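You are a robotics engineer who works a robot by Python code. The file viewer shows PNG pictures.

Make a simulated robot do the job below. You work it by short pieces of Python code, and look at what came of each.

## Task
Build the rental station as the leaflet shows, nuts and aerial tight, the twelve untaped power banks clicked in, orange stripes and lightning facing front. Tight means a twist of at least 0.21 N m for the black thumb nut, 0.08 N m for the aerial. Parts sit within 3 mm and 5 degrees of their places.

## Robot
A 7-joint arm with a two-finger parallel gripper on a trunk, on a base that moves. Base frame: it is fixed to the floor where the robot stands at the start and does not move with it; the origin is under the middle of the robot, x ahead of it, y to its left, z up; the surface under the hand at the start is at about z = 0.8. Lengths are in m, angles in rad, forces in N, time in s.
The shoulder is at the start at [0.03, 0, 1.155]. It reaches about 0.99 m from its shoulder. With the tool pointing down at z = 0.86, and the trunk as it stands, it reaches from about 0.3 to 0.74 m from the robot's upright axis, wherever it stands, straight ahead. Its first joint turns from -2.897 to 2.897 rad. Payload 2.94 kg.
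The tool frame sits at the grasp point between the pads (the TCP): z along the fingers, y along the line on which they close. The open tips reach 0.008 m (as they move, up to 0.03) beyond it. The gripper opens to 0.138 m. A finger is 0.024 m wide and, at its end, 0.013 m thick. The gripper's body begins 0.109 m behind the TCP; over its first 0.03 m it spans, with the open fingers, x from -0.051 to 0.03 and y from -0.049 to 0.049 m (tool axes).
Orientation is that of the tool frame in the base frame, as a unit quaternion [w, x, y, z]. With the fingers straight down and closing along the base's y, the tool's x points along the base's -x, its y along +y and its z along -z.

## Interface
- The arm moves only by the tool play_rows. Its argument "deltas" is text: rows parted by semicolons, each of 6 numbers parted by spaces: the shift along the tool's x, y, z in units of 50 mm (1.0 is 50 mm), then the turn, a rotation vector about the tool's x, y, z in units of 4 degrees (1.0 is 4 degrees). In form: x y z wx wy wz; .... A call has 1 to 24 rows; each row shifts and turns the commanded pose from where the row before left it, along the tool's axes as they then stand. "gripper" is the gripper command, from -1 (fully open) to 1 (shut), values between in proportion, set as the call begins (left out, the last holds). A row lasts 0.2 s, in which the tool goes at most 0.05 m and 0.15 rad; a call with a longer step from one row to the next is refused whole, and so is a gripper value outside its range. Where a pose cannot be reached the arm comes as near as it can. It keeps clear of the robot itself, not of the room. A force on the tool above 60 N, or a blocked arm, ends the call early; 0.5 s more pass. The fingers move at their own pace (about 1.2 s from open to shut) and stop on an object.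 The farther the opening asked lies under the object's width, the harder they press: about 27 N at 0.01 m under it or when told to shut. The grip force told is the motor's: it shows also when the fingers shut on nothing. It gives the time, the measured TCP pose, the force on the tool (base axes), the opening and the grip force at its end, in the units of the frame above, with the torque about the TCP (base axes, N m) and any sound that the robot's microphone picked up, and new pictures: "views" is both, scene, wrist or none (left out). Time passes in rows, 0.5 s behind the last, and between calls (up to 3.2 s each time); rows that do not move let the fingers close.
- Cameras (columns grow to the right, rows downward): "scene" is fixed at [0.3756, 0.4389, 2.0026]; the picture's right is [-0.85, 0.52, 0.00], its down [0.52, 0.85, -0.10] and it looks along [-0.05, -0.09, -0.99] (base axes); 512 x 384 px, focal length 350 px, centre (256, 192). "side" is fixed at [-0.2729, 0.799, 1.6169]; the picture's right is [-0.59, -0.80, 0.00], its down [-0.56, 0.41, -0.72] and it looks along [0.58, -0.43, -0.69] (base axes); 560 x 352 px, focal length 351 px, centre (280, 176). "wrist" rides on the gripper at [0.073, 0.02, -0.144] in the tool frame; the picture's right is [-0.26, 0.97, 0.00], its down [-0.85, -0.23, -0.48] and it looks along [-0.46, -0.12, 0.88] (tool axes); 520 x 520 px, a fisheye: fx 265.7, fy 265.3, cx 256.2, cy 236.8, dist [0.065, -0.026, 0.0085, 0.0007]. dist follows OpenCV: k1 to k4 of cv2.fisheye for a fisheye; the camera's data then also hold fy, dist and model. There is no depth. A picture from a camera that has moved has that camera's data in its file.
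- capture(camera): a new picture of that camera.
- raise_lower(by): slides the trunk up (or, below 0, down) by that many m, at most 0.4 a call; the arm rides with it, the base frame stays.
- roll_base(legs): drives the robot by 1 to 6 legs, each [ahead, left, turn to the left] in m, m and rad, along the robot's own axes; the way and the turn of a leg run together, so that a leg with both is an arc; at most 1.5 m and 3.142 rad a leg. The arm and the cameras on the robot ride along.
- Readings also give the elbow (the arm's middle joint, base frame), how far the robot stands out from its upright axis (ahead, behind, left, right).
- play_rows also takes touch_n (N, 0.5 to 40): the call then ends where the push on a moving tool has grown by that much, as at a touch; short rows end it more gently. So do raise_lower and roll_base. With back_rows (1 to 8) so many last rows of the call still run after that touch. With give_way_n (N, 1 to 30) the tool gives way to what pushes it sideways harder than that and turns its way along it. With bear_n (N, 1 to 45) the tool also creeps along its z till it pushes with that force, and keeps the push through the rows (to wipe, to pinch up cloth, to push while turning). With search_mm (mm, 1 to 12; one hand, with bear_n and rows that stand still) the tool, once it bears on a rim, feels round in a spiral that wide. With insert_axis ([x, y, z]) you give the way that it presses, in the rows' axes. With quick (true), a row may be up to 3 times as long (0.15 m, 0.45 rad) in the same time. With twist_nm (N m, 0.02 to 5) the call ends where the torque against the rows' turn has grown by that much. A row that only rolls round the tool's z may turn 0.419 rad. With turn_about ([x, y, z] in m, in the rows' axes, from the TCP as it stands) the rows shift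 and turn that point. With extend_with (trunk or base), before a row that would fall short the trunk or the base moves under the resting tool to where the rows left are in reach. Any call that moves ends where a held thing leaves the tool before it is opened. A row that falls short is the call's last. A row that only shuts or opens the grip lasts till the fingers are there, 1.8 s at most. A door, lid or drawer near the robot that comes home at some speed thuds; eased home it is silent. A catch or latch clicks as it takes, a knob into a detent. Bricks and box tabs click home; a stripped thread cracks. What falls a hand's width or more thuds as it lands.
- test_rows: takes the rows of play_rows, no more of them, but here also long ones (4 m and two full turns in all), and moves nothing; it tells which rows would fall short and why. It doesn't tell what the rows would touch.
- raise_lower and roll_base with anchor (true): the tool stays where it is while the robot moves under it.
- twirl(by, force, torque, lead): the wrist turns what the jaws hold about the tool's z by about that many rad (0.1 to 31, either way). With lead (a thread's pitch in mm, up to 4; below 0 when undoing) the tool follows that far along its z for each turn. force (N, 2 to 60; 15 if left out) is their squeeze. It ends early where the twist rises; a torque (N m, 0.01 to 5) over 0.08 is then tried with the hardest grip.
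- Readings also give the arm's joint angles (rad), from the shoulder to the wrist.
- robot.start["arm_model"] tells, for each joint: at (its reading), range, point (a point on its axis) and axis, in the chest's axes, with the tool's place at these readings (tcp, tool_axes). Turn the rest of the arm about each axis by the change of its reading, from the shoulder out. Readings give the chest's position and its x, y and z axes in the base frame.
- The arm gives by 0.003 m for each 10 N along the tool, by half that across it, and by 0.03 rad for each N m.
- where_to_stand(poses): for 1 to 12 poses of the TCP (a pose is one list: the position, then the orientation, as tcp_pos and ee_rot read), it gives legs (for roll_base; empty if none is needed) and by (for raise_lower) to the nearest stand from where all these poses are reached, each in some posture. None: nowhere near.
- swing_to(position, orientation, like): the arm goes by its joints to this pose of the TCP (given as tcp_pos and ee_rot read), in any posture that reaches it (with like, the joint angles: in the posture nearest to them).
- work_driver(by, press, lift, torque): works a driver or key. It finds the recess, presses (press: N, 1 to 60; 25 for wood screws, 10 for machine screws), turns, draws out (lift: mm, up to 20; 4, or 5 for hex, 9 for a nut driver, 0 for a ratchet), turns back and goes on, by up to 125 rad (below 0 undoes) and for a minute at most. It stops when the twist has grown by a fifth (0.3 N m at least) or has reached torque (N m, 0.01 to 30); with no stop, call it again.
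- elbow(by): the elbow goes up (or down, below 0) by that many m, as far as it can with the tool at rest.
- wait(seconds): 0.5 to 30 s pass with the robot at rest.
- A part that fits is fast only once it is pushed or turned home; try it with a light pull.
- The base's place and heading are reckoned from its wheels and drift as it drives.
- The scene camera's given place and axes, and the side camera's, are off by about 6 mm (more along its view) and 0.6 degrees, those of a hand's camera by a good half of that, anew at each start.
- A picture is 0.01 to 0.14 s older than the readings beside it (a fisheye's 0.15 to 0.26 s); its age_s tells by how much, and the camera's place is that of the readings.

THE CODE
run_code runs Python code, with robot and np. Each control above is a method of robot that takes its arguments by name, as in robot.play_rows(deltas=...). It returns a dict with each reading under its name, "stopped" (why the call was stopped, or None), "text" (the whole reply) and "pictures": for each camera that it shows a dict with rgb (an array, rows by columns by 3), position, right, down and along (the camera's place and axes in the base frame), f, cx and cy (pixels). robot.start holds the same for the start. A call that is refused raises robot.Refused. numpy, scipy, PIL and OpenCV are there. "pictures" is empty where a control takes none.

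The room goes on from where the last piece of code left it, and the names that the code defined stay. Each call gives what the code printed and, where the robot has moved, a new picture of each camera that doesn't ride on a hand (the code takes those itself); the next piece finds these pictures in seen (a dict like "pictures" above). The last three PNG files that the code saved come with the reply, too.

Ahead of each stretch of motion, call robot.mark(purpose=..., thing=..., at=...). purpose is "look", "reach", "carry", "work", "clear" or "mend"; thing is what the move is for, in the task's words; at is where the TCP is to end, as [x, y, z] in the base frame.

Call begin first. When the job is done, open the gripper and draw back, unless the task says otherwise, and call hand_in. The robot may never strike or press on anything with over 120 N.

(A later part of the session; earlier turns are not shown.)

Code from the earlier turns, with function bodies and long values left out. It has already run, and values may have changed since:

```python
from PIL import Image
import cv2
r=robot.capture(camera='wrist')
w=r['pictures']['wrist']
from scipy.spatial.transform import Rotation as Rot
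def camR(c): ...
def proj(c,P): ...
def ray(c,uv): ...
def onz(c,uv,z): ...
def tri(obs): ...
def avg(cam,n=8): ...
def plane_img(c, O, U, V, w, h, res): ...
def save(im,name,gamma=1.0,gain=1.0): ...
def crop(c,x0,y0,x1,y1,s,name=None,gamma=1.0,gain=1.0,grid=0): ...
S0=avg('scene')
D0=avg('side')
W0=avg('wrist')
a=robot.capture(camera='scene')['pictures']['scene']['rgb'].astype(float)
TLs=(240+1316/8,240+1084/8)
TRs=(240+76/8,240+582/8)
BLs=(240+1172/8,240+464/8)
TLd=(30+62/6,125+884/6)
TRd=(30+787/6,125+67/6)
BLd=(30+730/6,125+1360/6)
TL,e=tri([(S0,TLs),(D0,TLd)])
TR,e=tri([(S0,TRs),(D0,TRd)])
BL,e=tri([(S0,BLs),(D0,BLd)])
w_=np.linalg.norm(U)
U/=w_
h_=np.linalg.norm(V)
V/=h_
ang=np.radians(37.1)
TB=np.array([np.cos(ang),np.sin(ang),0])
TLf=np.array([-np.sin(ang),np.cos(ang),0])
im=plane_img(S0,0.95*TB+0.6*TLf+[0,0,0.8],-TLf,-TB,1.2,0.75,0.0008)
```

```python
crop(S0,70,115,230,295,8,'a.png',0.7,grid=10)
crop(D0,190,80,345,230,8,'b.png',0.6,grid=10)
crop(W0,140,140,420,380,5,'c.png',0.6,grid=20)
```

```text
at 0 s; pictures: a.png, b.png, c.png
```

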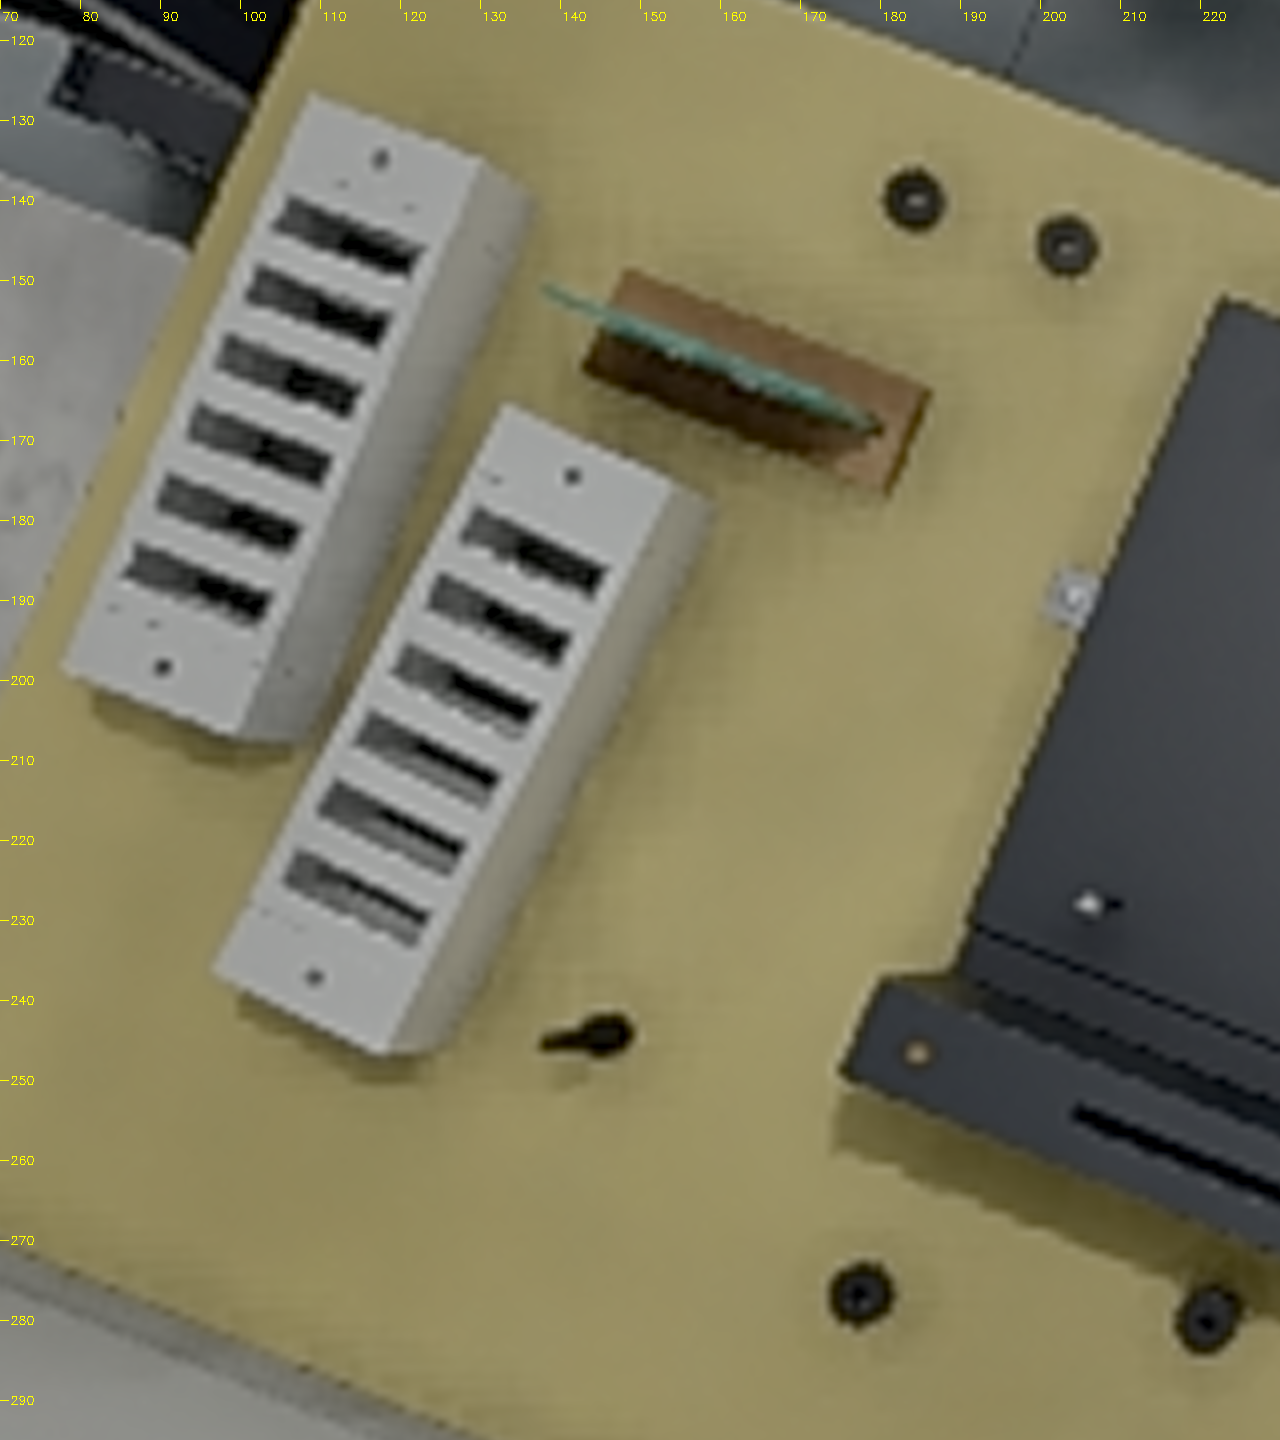

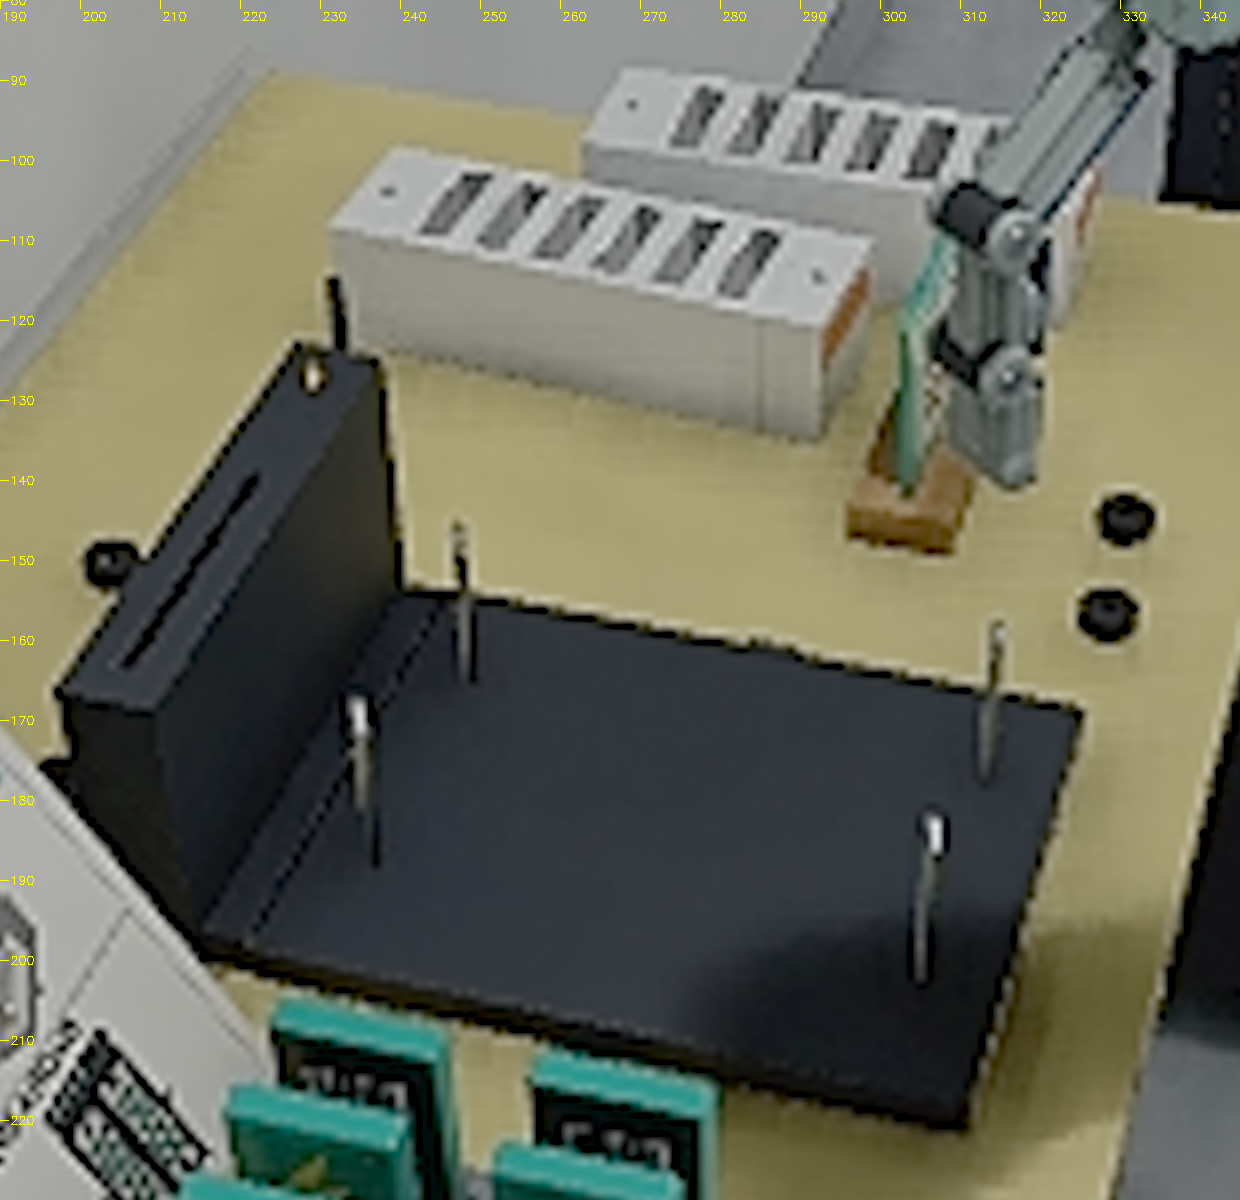

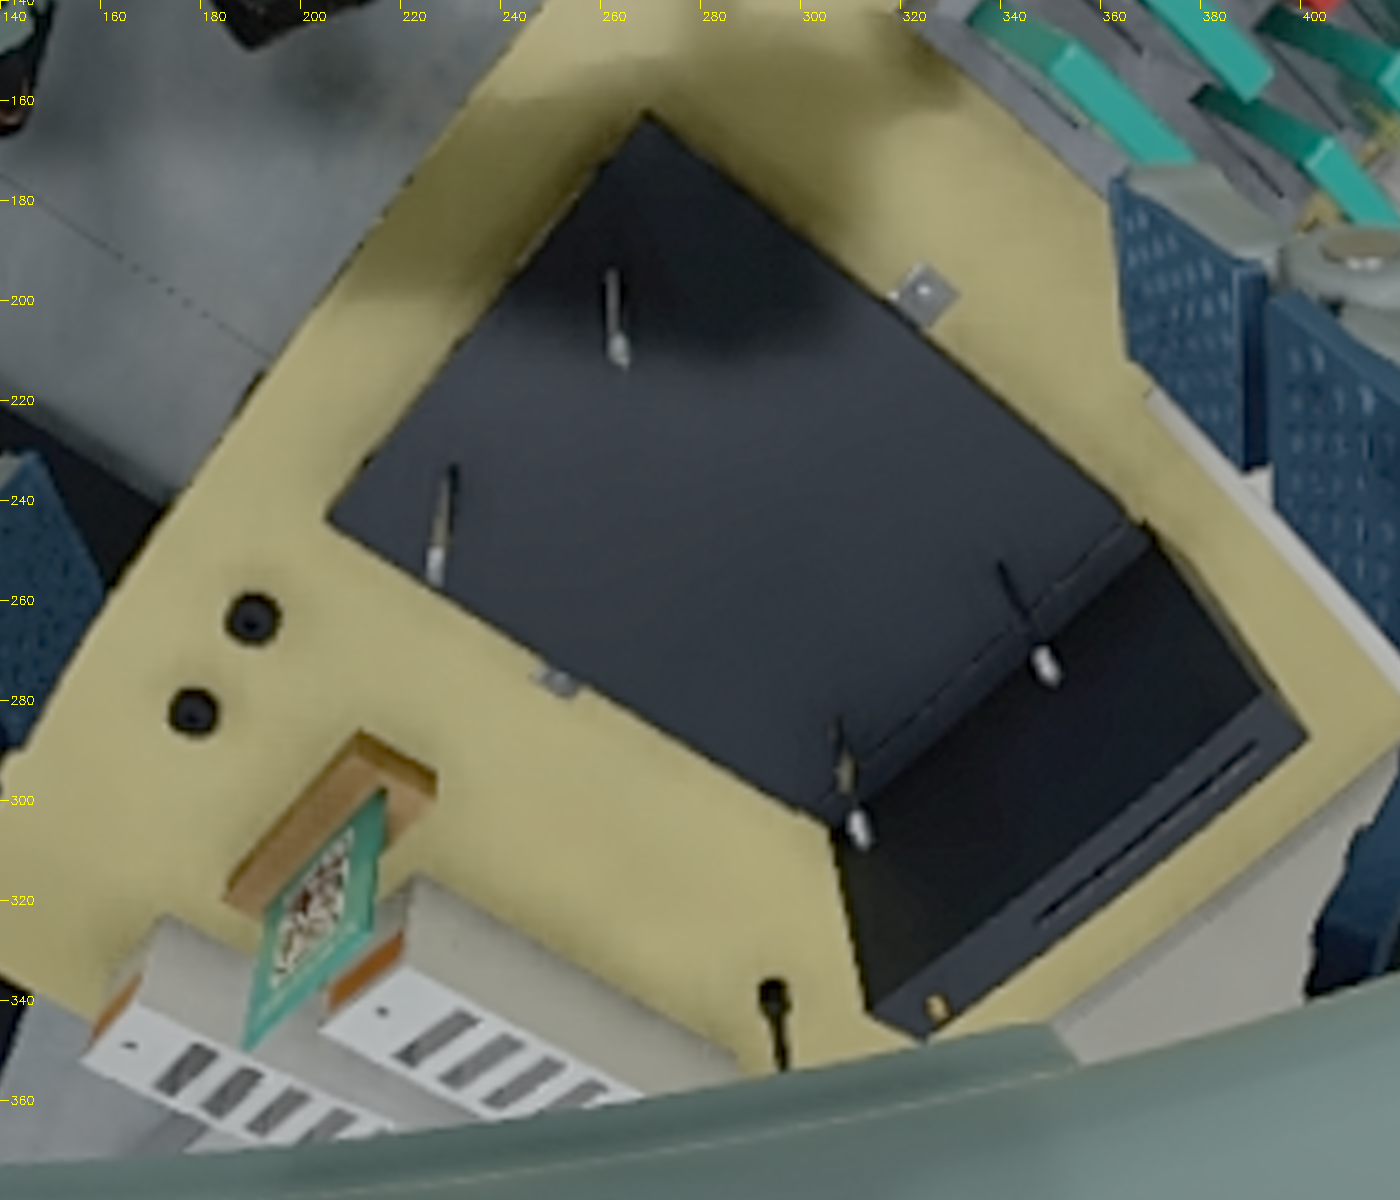

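```python
crop(S0,165,140,295,295,8,'a.png',0.6,grid=10)
crop(D0,175,195,295,340,8,'b.png',0.7,grid=10)
crop(W0,310,30,510,200,7,'c.png',0.7,grid=20)
```

```text
at 0 s; pictures: a.png, b.png, c.png
```

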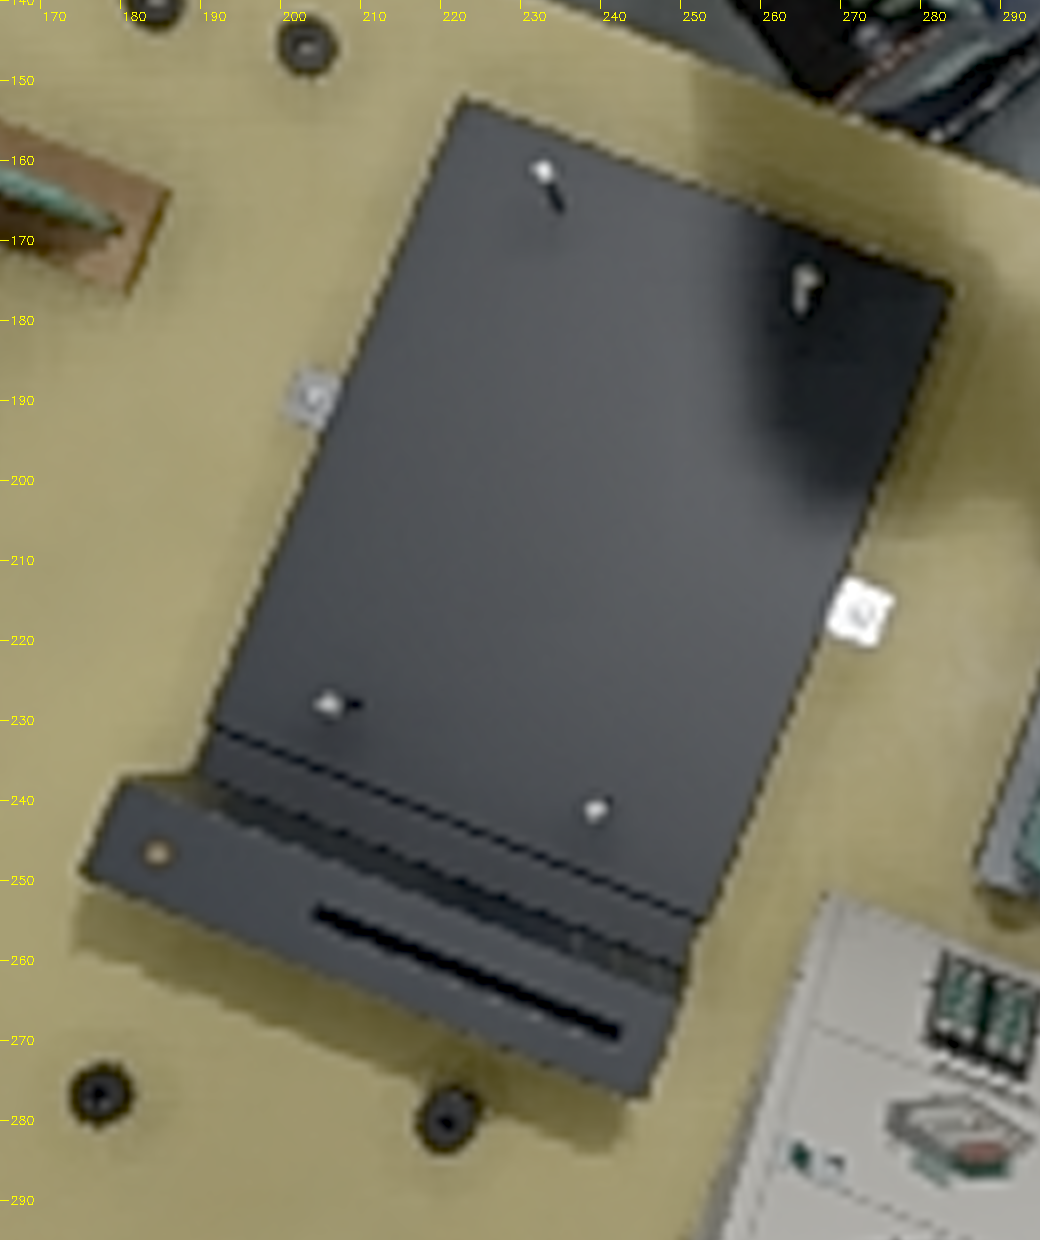

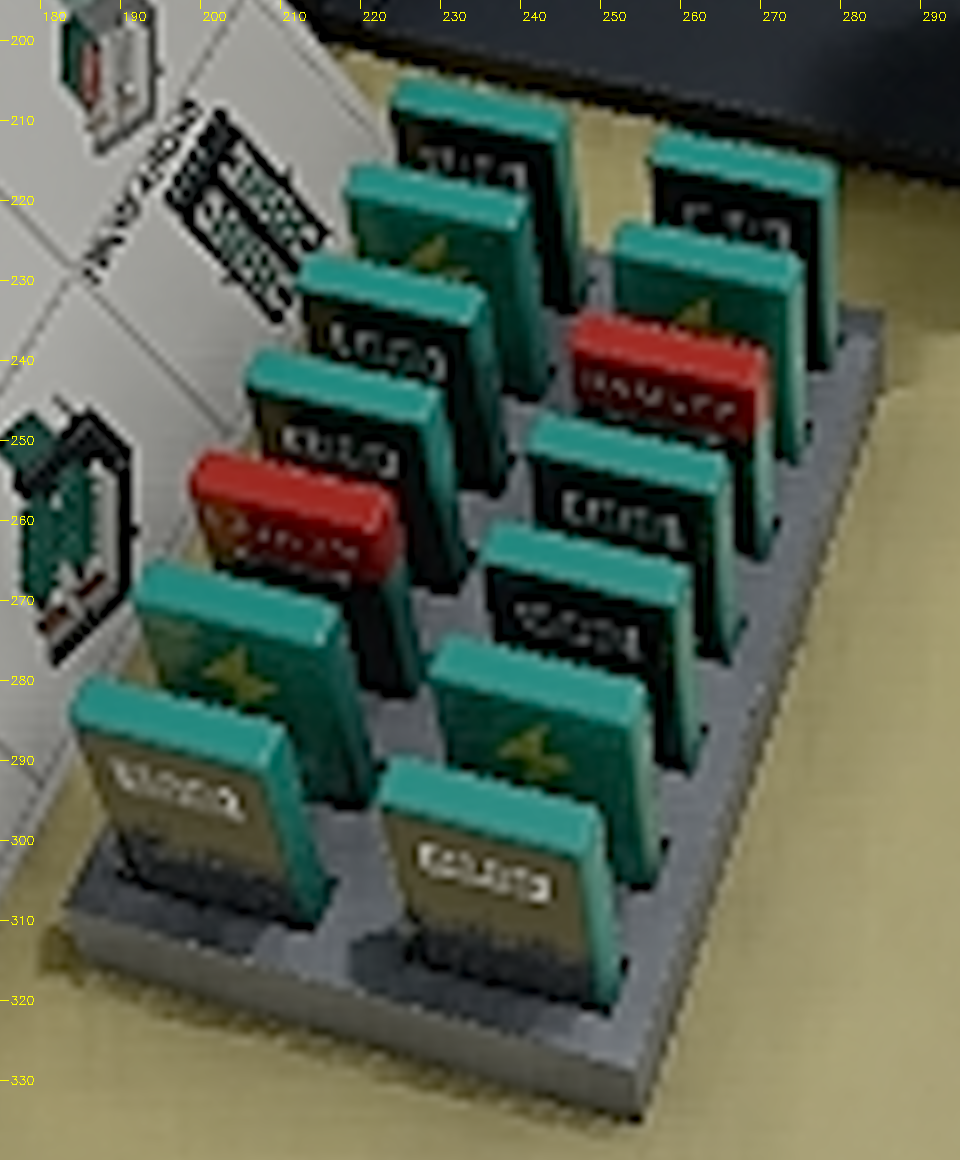

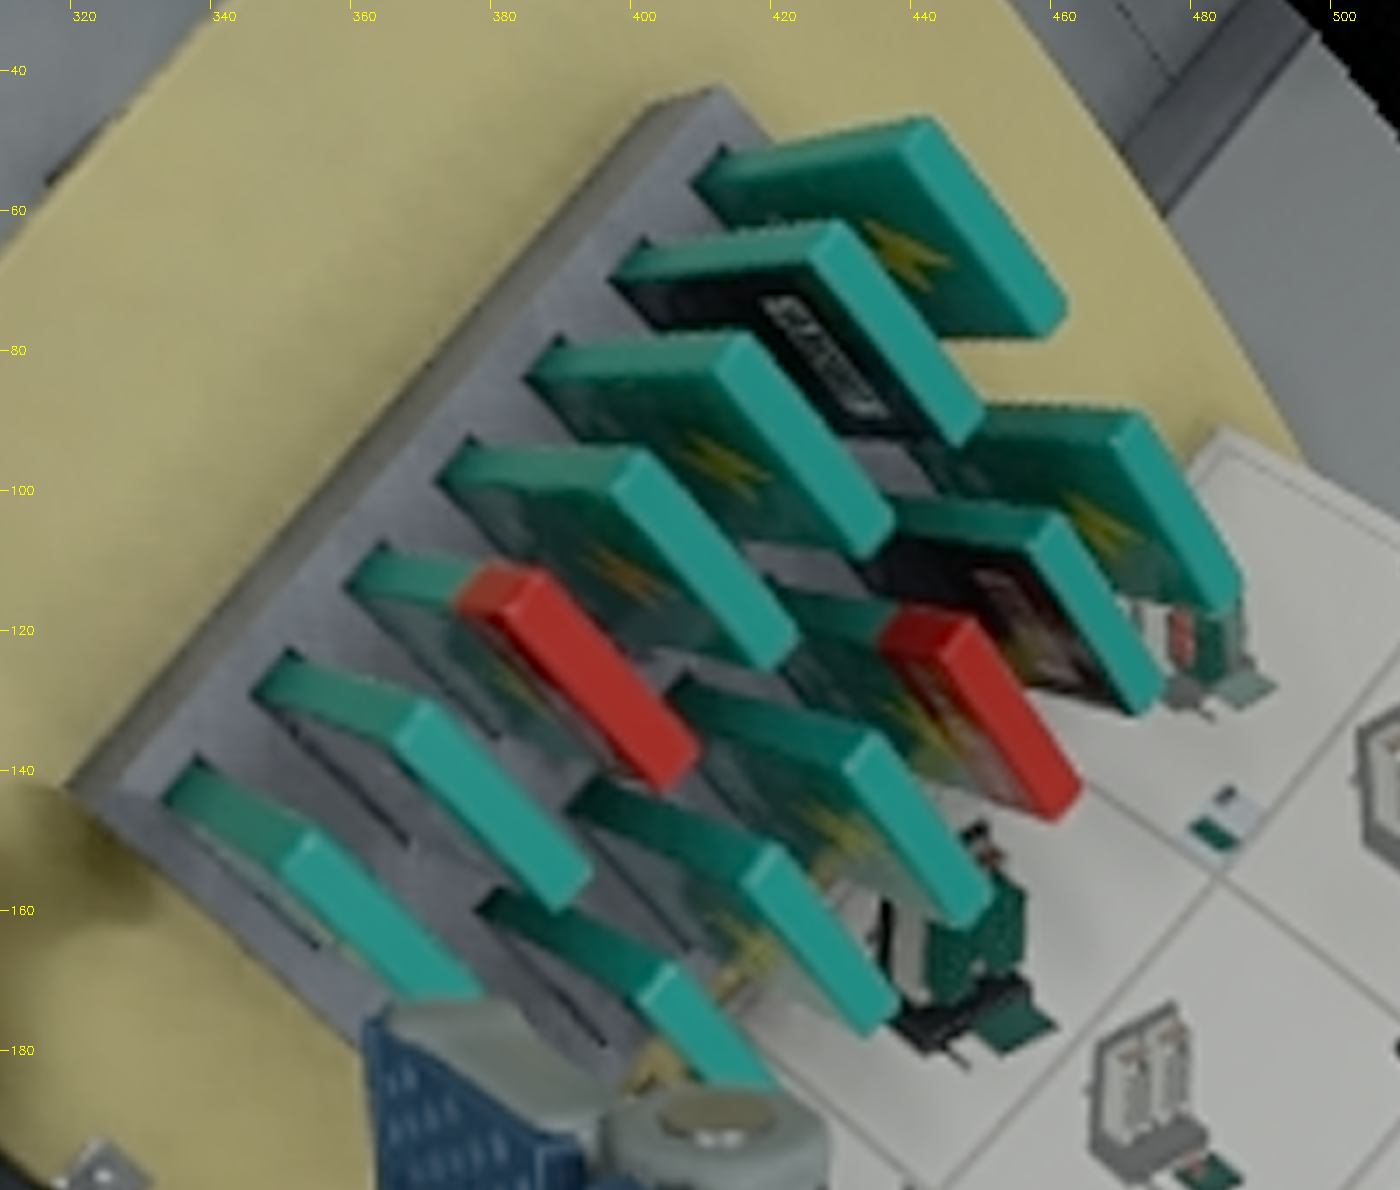

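```python
from scipy.optimize import least_squares
IM={'S0':(S0,'scene'),'D0':(D0,'side'),'W0':(W0,'wrist')}
OBS=[]
def ob(im,x0,y0,s,d,sig=0.5):
    for k,(u,v) in d.items(): OBS.append((im,k,np.array([x0+u/s,y0+v/s]),sig))
ob('S0',70,115,8,dict(nutA=(914,200),nutB=(1067,246),nutC=(861,1294),mAf=(572,476),mAb=(314,977),mBf=(380,158),mBb=(163,667),brass=(917,1053),aertop=(543,1045),mA_fl=(675,483),mA_fr=(507,402),mA_bl=(380,1054),mA_br=(213,968),mB_bl=(241,735),mB_br=(61,666),mB_fl=(482,160),mB_fr=(311,91),signTR=(541,289)))
ob('S0',165,140,8,dict(sFR=(542,169),sFL=(807,274),sBR=(327,703),sBL=(596,809),bFR=(463,96),bFL=(955,287),wFR=(122,779),wBR=(80,873),wBL=(646,1100),wFL=(682,1000),slotR=(314,912),slotL=(621,1035),tabL=(861,613),tabR=(314,398)))
ob('D0',190,80,8,dict(nutA=(1126,518),nutB=(1108,613),nutC=(112,562),mAf=(818,275),mAb=(388,191),mBb=(631,104),brass=(313,366),aertop=(334,279),mA_fl=(820,323),mA_fr=(874,238),mA_bl=(329,229),mA_br=(396,147),mB_bl=(581,144),mB_br=(624,68),sFR=(998,624),sFL=(934,815),sBR=(458,523),sBL=(357,699),bFR=(1084,711),bFL=(966,1112),wFR=(382,361),wBR=(298,342),wBL=(55,692),wFL=(156,714),slotR=(257,476),slotL=(124,667)))
ob('W0',140,140,5,dict(nutA=(194,714),nutB=(253,620),mAf=(382,1011),mBf=(129,1045),brass=(938,1013),mA_fl=(407,962),mA_fr=(321,1027),mB_fl=(137,1003),mB_fr=(83,1060),sFR=(435,580),sFL=(621,363),sBR=(864,844),sBL=(1051,680),bFR=(326,519),bFL=(647,114),wFR=(868,1015),wBR=(922,1043),wBL=(1309,736),wFL=(1261,691),slotR=(1036,924),slotL=(1257,742),tabL=(924,291),signTR=(245,1048)))
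CAL={'scene':np.zeros(6),'side':np.zeros(6),'wrist':np.zeros(6)}
def fix(c,kind,d=None):
    d=CAL[kind] if d is None else d
    R=camR(c); o=dict(c); o['position']=c['position']+R@d[:3]; R2=R@Rot.from_rotvec(d[3:6]).as_matrix()
    o['right'],o['down'],o['along']=R2.T; return o
PTS={}
def T(p): 
    p=np.asarray(p); return np.array([p@TB,p@TLf,p[2]])
def B(b,l,z): return b*TB+l*TLf+np.array([0,0,z])
def bundle(verbose=True,extra=None,posesig=(0.0003,0.001)):
    names=sorted({k for _,k,_,_ in OBS if sum(1 for o in OBS if o[1]==k)>=2})
    obs=[o for o in OBS if o[1] in names]
    wim=[i for i in IM if IM[i][1]=='wrist' and any(o[0]==i for o in obs)]
    P0=np.array([PTS[n] if n in PTS else tri([(fix(*IM[i]),uv) for i,k,uv,_ in obs if k==n])[0] for n in names])
    kinds=['scene','side','wrist']
    sg={'scene':[.005,.005,.009]+[.008]*3,'side':[.005,.005,.009]+[.008]*3,'wrist':[.003,.003,.005]+[.005]*3}
    byim={}
    for i,k,uv,s in obs: byim.setdefault(i,[]).append((names.index(k),uv,s))
    byim={i:(np.array([a[0] for a in v]),np.array([a[1] for a in v]),np.array([a[2] for a in v])) for i,v in byim.items()}
    nw=len(wim)
    def res(x):
        r=[]; P=x[18+6*nw:].reshape(-1,3)
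        for i,(idx,uv,s) in byim.items():
            c,kind=IM[i]; j=kinds.index(kind); d=x[6*j:6*j+6]
            if kind=='wrist': d=d+x[18+6*wim.index(i):24+6*wim.index(i)]
            r.append(((proj(fix(c,kind,d),P[idx])-uv)/s[:,None]).ravel())
        for j,kd in enumerate(kinds): r.append(x[6*j:6*j+6]/np.array(sg[kd]))
        r.append((x[18:18+6*nw].reshape(-1,6)/np.array([posesig[0]]*3+[posesig[1]]*3)).ravel())
        if extra: r.append(np.array(extra(dict(zip(names,P)))))
        return np.concatenate(r)
    x0=np.concatenate([CAL[k] for k in kinds]+[np.zeros(6*nw),P0.ravel()])
    s=least_squares(res,x0,loss='soft_l1',f_scale=2.0,x_scale=0.001,max_nfev=40)
    for j,kd in enumerate(kinds): CAL[kd]=s.x[6*j:6*j+6]
    P=s.x[18+6*nw:].reshape(-1,3)
    for n,p in zip(names,P): PTS[n]=p
    cov=np.linalg.inv(s.jac.T@s.jac); sd=np.sqrt(np.diag(cov))
    global DPOSE
    DPOSE={i:s.x[18+6*k:24+6*k] for k,i in enumerate(wim)}
    if verbose:
        for j,kd in enumerate(kinds): print(kd,CAL[kd],sd[6*j:6*j+6])
        for m,n in enumerate(names):
            e=[(i,np.round(proj(fix(IM[i][0],IM[i][1],CAL[IM[i][1]]+DPOSE.get(i,0)),PTS[n])-uv,1).tolist()) for i,k,uv,_ in obs if k==n]
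            if verbose==True or n in verbose: print(n,T(PTS[n]),np.round(sd[18+6*nw+3*m:18+6*nw+3*m+3]*1000,1),[x for x in e if max(abs(x[1][0]),abs(x[1][1]))>0.7])
def ex(P):
    r=[]
    for grp in (['sFR','sFL','sBR','sBL'],['wFR','wBR','wBL','wFL','slotR','slotL'],['mAf','mAb','mBf','mBb','mA_fl','mA_fr','mA_bl','mA_br','mB_bl','mB_br','mB_fl','mB_fr'],['nutA','nutB','nutC'],['bFR','bFL']):
        z=np.array([P[g][2] for g in grp if g in P]); r+=list((z-z.mean())/0.0005)
    return r
bundle(extra=ex)
```

```text
scene [-0.0009 -0.001   0.0037  0.002  -0.0007 -0.0008] [0.0043 0.0042 0.0071 0.0043 0.0047 0.004 ]
side [ 0.0034 -0.0021 -0.0097  0.      0.001   0.0061] [0.0038 0.004  0.0068 0.0035 0.0037 0.0039]
wrist [ 0.0015 -0.0001  0.0026 -0.0012 -0.0006 -0.0004] [0.0028 0.0027 0.0044 0.004  0.0038 0.0036]
aertop [ 0.7465 -0.2076  0.8807] [8.5 4.6 8.4] []
bFL [0.359  0.1462 0.8149] [4.1 3.6 8.4] []
bFR [ 0.3588 -0.0814  0.815 ] [5.1 4.8 8.4] []
brass [ 0.688 -0.058  0.945] [6.7 3.8 7. ] []
mA_bl [ 0.7757 -0.2703  0.8665] [9.2 4.8 8.2] []
mA_br [ 0.7694 -0.3469  0.8666] [9.7 5.2 8.2] []
mA_fl [ 0.5213 -0.2517  0.8666] [7.  5.2 8.2] []
mA_fr [ 0.5151 -0.3289  0.8666] [7.5 5.8 8.2] []
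mAb [ 0.7581 -0.3076  0.8666] [9.3 5.  8.2] []
mAf [ 0.5331 -0.2928  0.8666] [7.4 5.5 8.2] []
mB_bl [ 0.6797 -0.3749  0.8666] [9.1 5.7 8.2] []
mB_br [ 0.6811 -0.454   0.8666] [9.7 6.3 8.2] []
mB_fl [ 0.4262 -0.3797  0.8666] [7.2 6.7 8.2] []
mB_fr [ 0.4252 -0.4565  0.8666] [7.7 7.4 8.2] []
mBb [ 0.6661 -0.4161  0.8666] [9.3 6.  8.2] []
mBf [ 0.4401 -0.4194  0.8666] [7.5 7.  8.2] []
nutA [ 0.3665 -0.2231  0.8098] [5.9 5.8 8.6] []
nutB [ 0.3615 -0.1536  0.8098] [5.5 5.3 8.6] []
nutC [ 0.8043 -0.0643  0.8098] [8.2 4.3 8.6] []
sBL [0.6155 0.0863 0.9043] [5.5 3.6 7.1] []
sBR [ 0.6157 -0.0253  0.9043] [6.1 3.7 7.1] []
sFL [0.3903 0.0867 0.9043] [4.1 3.5 7.1] []
sFR [ 0.3901 -0.0252  0.9043] [4.6 4.1 7.1] []
signTR [ 0.4707 -0.3173  0.9099] [7.  5.9 7.8] []
slotL [0.6882 0.1279 0.9369] [5.6 3.7 6.8] []
slotR [0.6879 0.0039 0.9368] [6.3 3.7 6.8] []
tabL [0.502  0.1586 0.7975] [4.9 3.7 9.4] []
wBL [0.707  0.1449 0.9368] [5.7 3.8 6.8] []
wBR [ 0.7066 -0.0834  0.9369] [7.  3.9 6.8] []
wFL [0.6675 0.1452 0.9368] [5.4 3.7 6.8] []
wFR [ 0.6685 -0.0823  0.9369] [6.7 3.9 6.8] []
at 0 s; pictures: none, as the robot has not moved
```

```python
def Rt(psi_deg,lean_deg=0):
    a=ang+np.radians(psi_deg)
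    R=np.stack([[-np.cos(a),-np.sin(a),0],[-np.sin(a),np.cos(a),0],[0,0,-1]],1)
    return R@Rot.from_rotvec([0,np.radians(lean_deg),0]).as_matrix()
def quat(R):
    x,y,z,w=Rot.from_matrix(R).as_quat(); return [float(w),float(x),float(y),float(z)]
def q2R(q): return Rot.from_quat([q[1],q[2],q[3],q[0]]).as_matrix()
def pose(p,R): return [float(v) for v in p]+quat(R)
nutD=onz(fix(S0,'scene'),(165+447/8,140+1120/8),0.811); print(T(nutD))
tests={'modA':B(.645,-.30,.84),'modB':B(.553,-.418,.84),'nutC':B(.804,-.064,.81),'nutD':B(*T(nutD)[:2],.81),'aer':B(.7465,-.2076,.815),'brass':B(.688,-.058,.97),'sign':B(.688,.066,1.08),'fstud':B(.39,.086,.89),'bank':B(.45,.53,.88),'bank2':B(.55,.53,.88)}
for k,p in tests.items():
    try:
        r=robot.where_to_stand(poses=[pose(p,Rt(0))]); print(k,r['text'])
    except Exception as e: print(k,e)
r=robot.where_to_stand(poses=[pose(p,Rt(0)) for p in tests.values()]); print(r)
crop(D0,320,100,560,352,4,'a.png',0.6,grid=20)
crop(S0,210,0,390,180,6,'b.png',0.6,grid=20)
```

```text
[0.7614 0.0738 0.811 ]
modA legs: [[0.15, -0.075, 0.0]]
by: 0.0
modB legs: [[0.15, -0.075, 0.0]]
by: 0.0
nutC legs: [[0.225, 0.15, 0.0], [0.0, 0.0, 0.262]]
by: -0.3
nutD legs: [[0.15, 0.15, 0.0]]
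by: -0.3
aer legs: [[0.225, 0.075, 0.0]]
by: -0.3
brass legs: [[0.075, 0.075, 0.0]]
by: 0.0
sign legs: [[0.075, 0.075, 0.0]]
by: 0.0
fstud legs: []
by: 0.0
bank legs: [[0.0, 0.15, 0.0]]
by: 0.0
bank2 legs: [[-0.075, 0.225, 0.0]]
by: 0.0
{'stopped': None, 'text': 'legs: [[0.15, 0.225, 0.0], [0.0, 0.0, 0.262]]\nby: -0.3', 'legs': [[0.15, 0.225, 0.0], [0.0, 0.0, 0.262]], 'by': -0.3, 'pictures': {}}
at 0 s; pictures: scene, side, a.png, b.png
```

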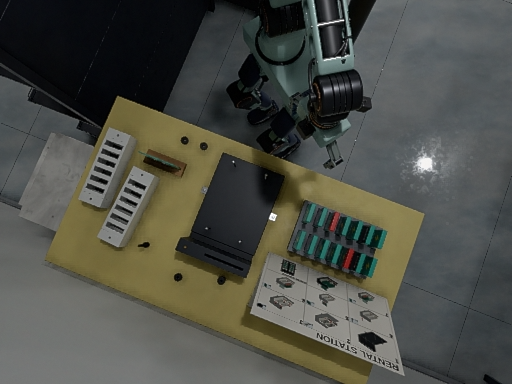

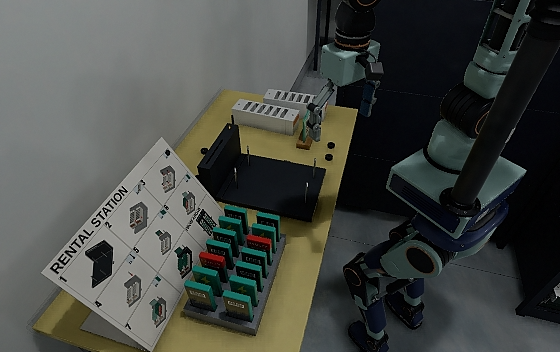

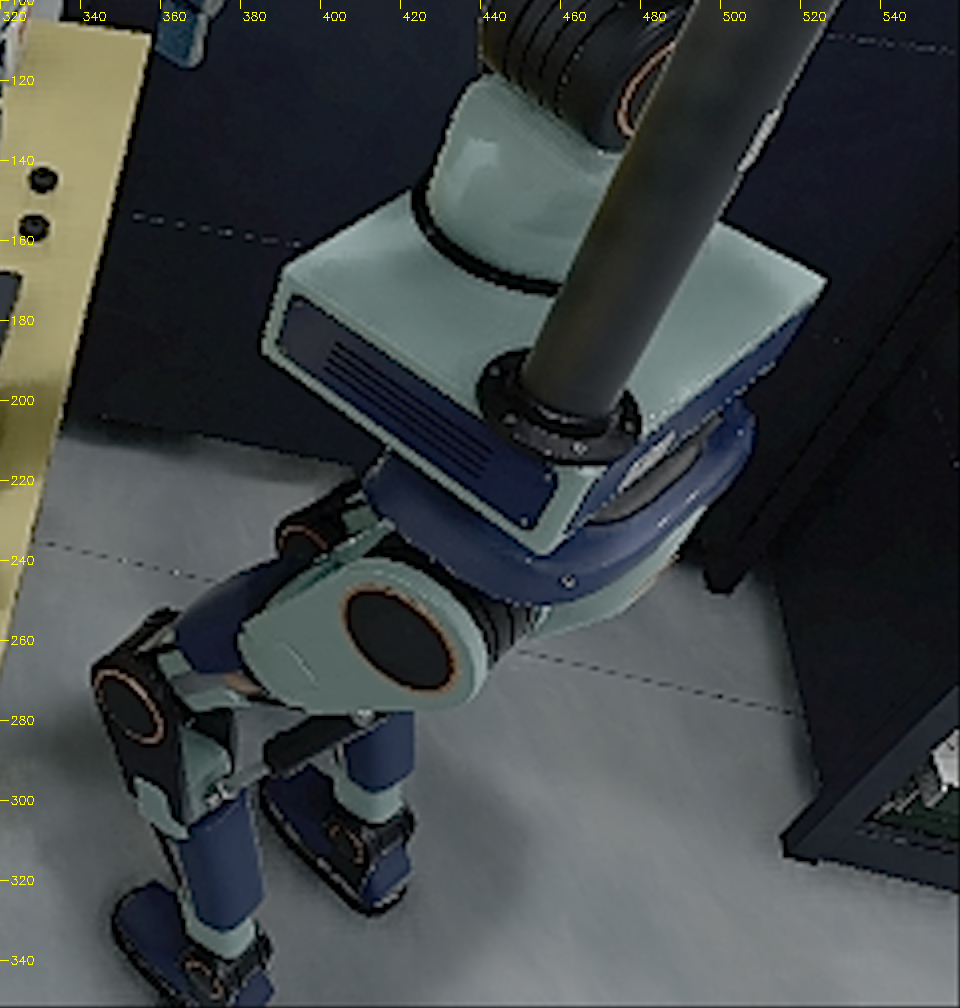

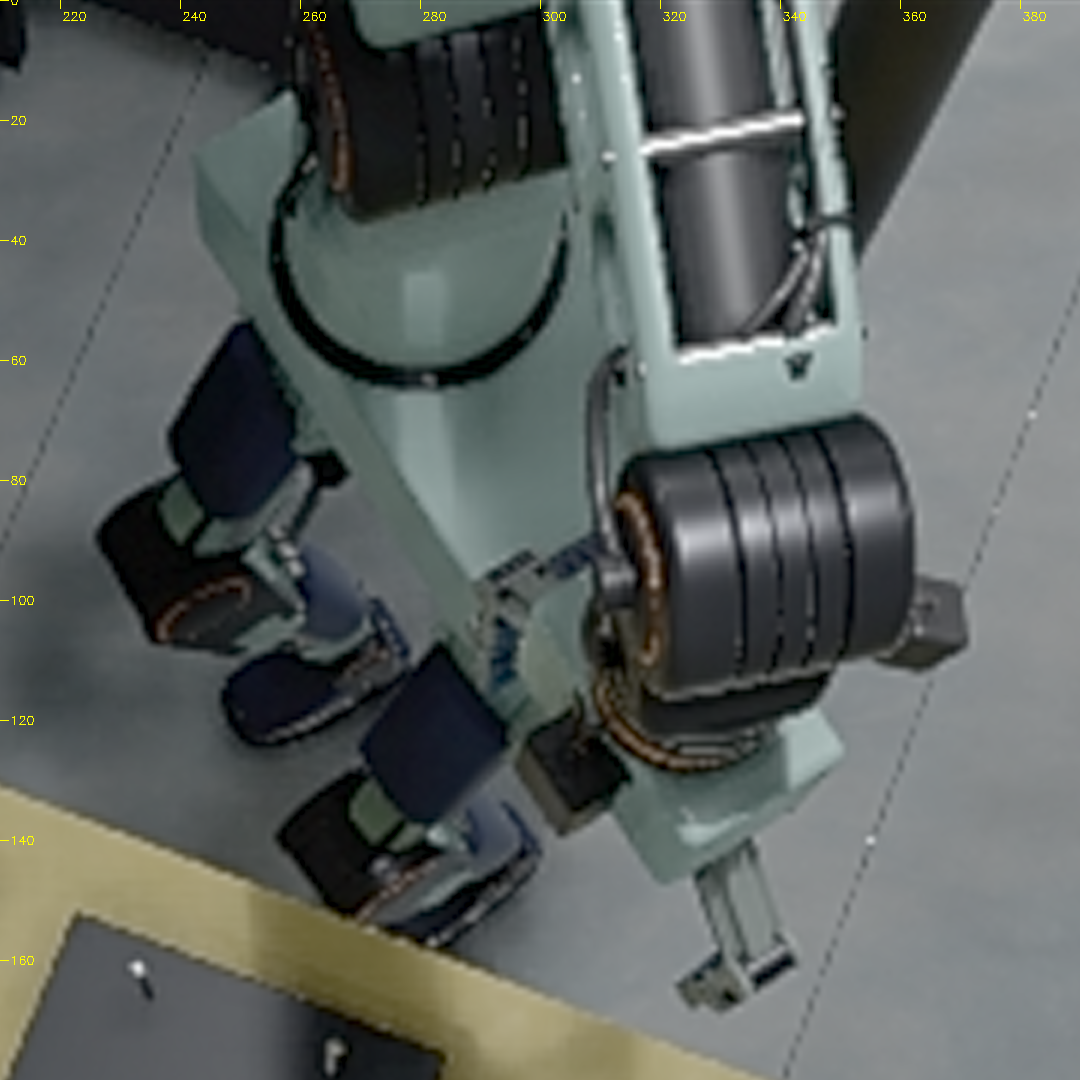

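```python
crop(W0,120,0,380,340,4,'a.png',0.5,grid=20)
crop(D0,0,200,360,352,4,'b.png',0.5,grid=20)
crop(S0,0,60,512,384,3,'c.png',0.5,grid=20)
w=fix(W0,'wrist')
for uv in [(320,54),(190,218)]:
    for z in (0,0.4,0.7): print(uv,z,T(onz(w,uv,z)))
s=fix(S0,'scene');d=fix(D0,'side')
for nm,a,b in [('pelvisFR',(210+197/6,160/6),None),('kneeL',(210+380/6,900/6),(320+128/4,100+705/4)),('toeL',(210+350/6,930/6),(320+130/4,100+895/4)),('toeR',(210+225/6,720/6),(320+265/4,100+790/4)),('pelvisFL',(210+482/6,592/6),(320+283/4,100+268/4))]:
    if b: p,e=tri([(s,a),(d,b)]); print(nm,p,T(p),e)
print(T(onz(s,(1273/3,640/3),0.8)),T(onz(s,(352/3,288/3),0.8)),T(onz(s,(135/3,780/3),0.8)))
```

```text
(320, 54) 0 [0.3511 0.5961 0.    ]
(320, 54) 0.4 [0.3265 0.4827 0.4   ]
(320, 54) 0.7 [0.3081 0.3976 0.7   ]
(190, 218) 0 [ 0.344  -0.4794  0.    ]
(190, 218) 0.4 [ 0.3216 -0.2676  0.4   ]
(190, 218) 0.7 [ 0.3048 -0.1088  0.7   ]
kneeL [0.1197 0.1696 0.4313] [0.1978 0.0631 0.4313] [array([ 0.03, -0.32]), array([-0.38,  0.05])]
toeL [ 0.0893  0.106  -0.017 ] [ 0.1351  0.0307 -0.017 ] [array([-0.02,  0.26]), array([ 0.33, -0.04])]
toeR [ 0.0841 -0.1389 -0.0378] [-0.0167 -0.1615 -0.0378] [array([-0.1 ,  1.22]), array([ 1.44, -0.2 ])]
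pelvisFL [0.0918 0.1653 1.0087] [0.1729 0.0765 1.0087] [array([-0.03,  0.18]), array([ 0.2 , -0.05])]
[0.3025 0.6374 0.8   ] [ 0.3046 -0.5082  0.8   ] [ 0.9185 -0.5039  0.8   ]
at 0 s; pictures: a.png, b.png, c.png
```

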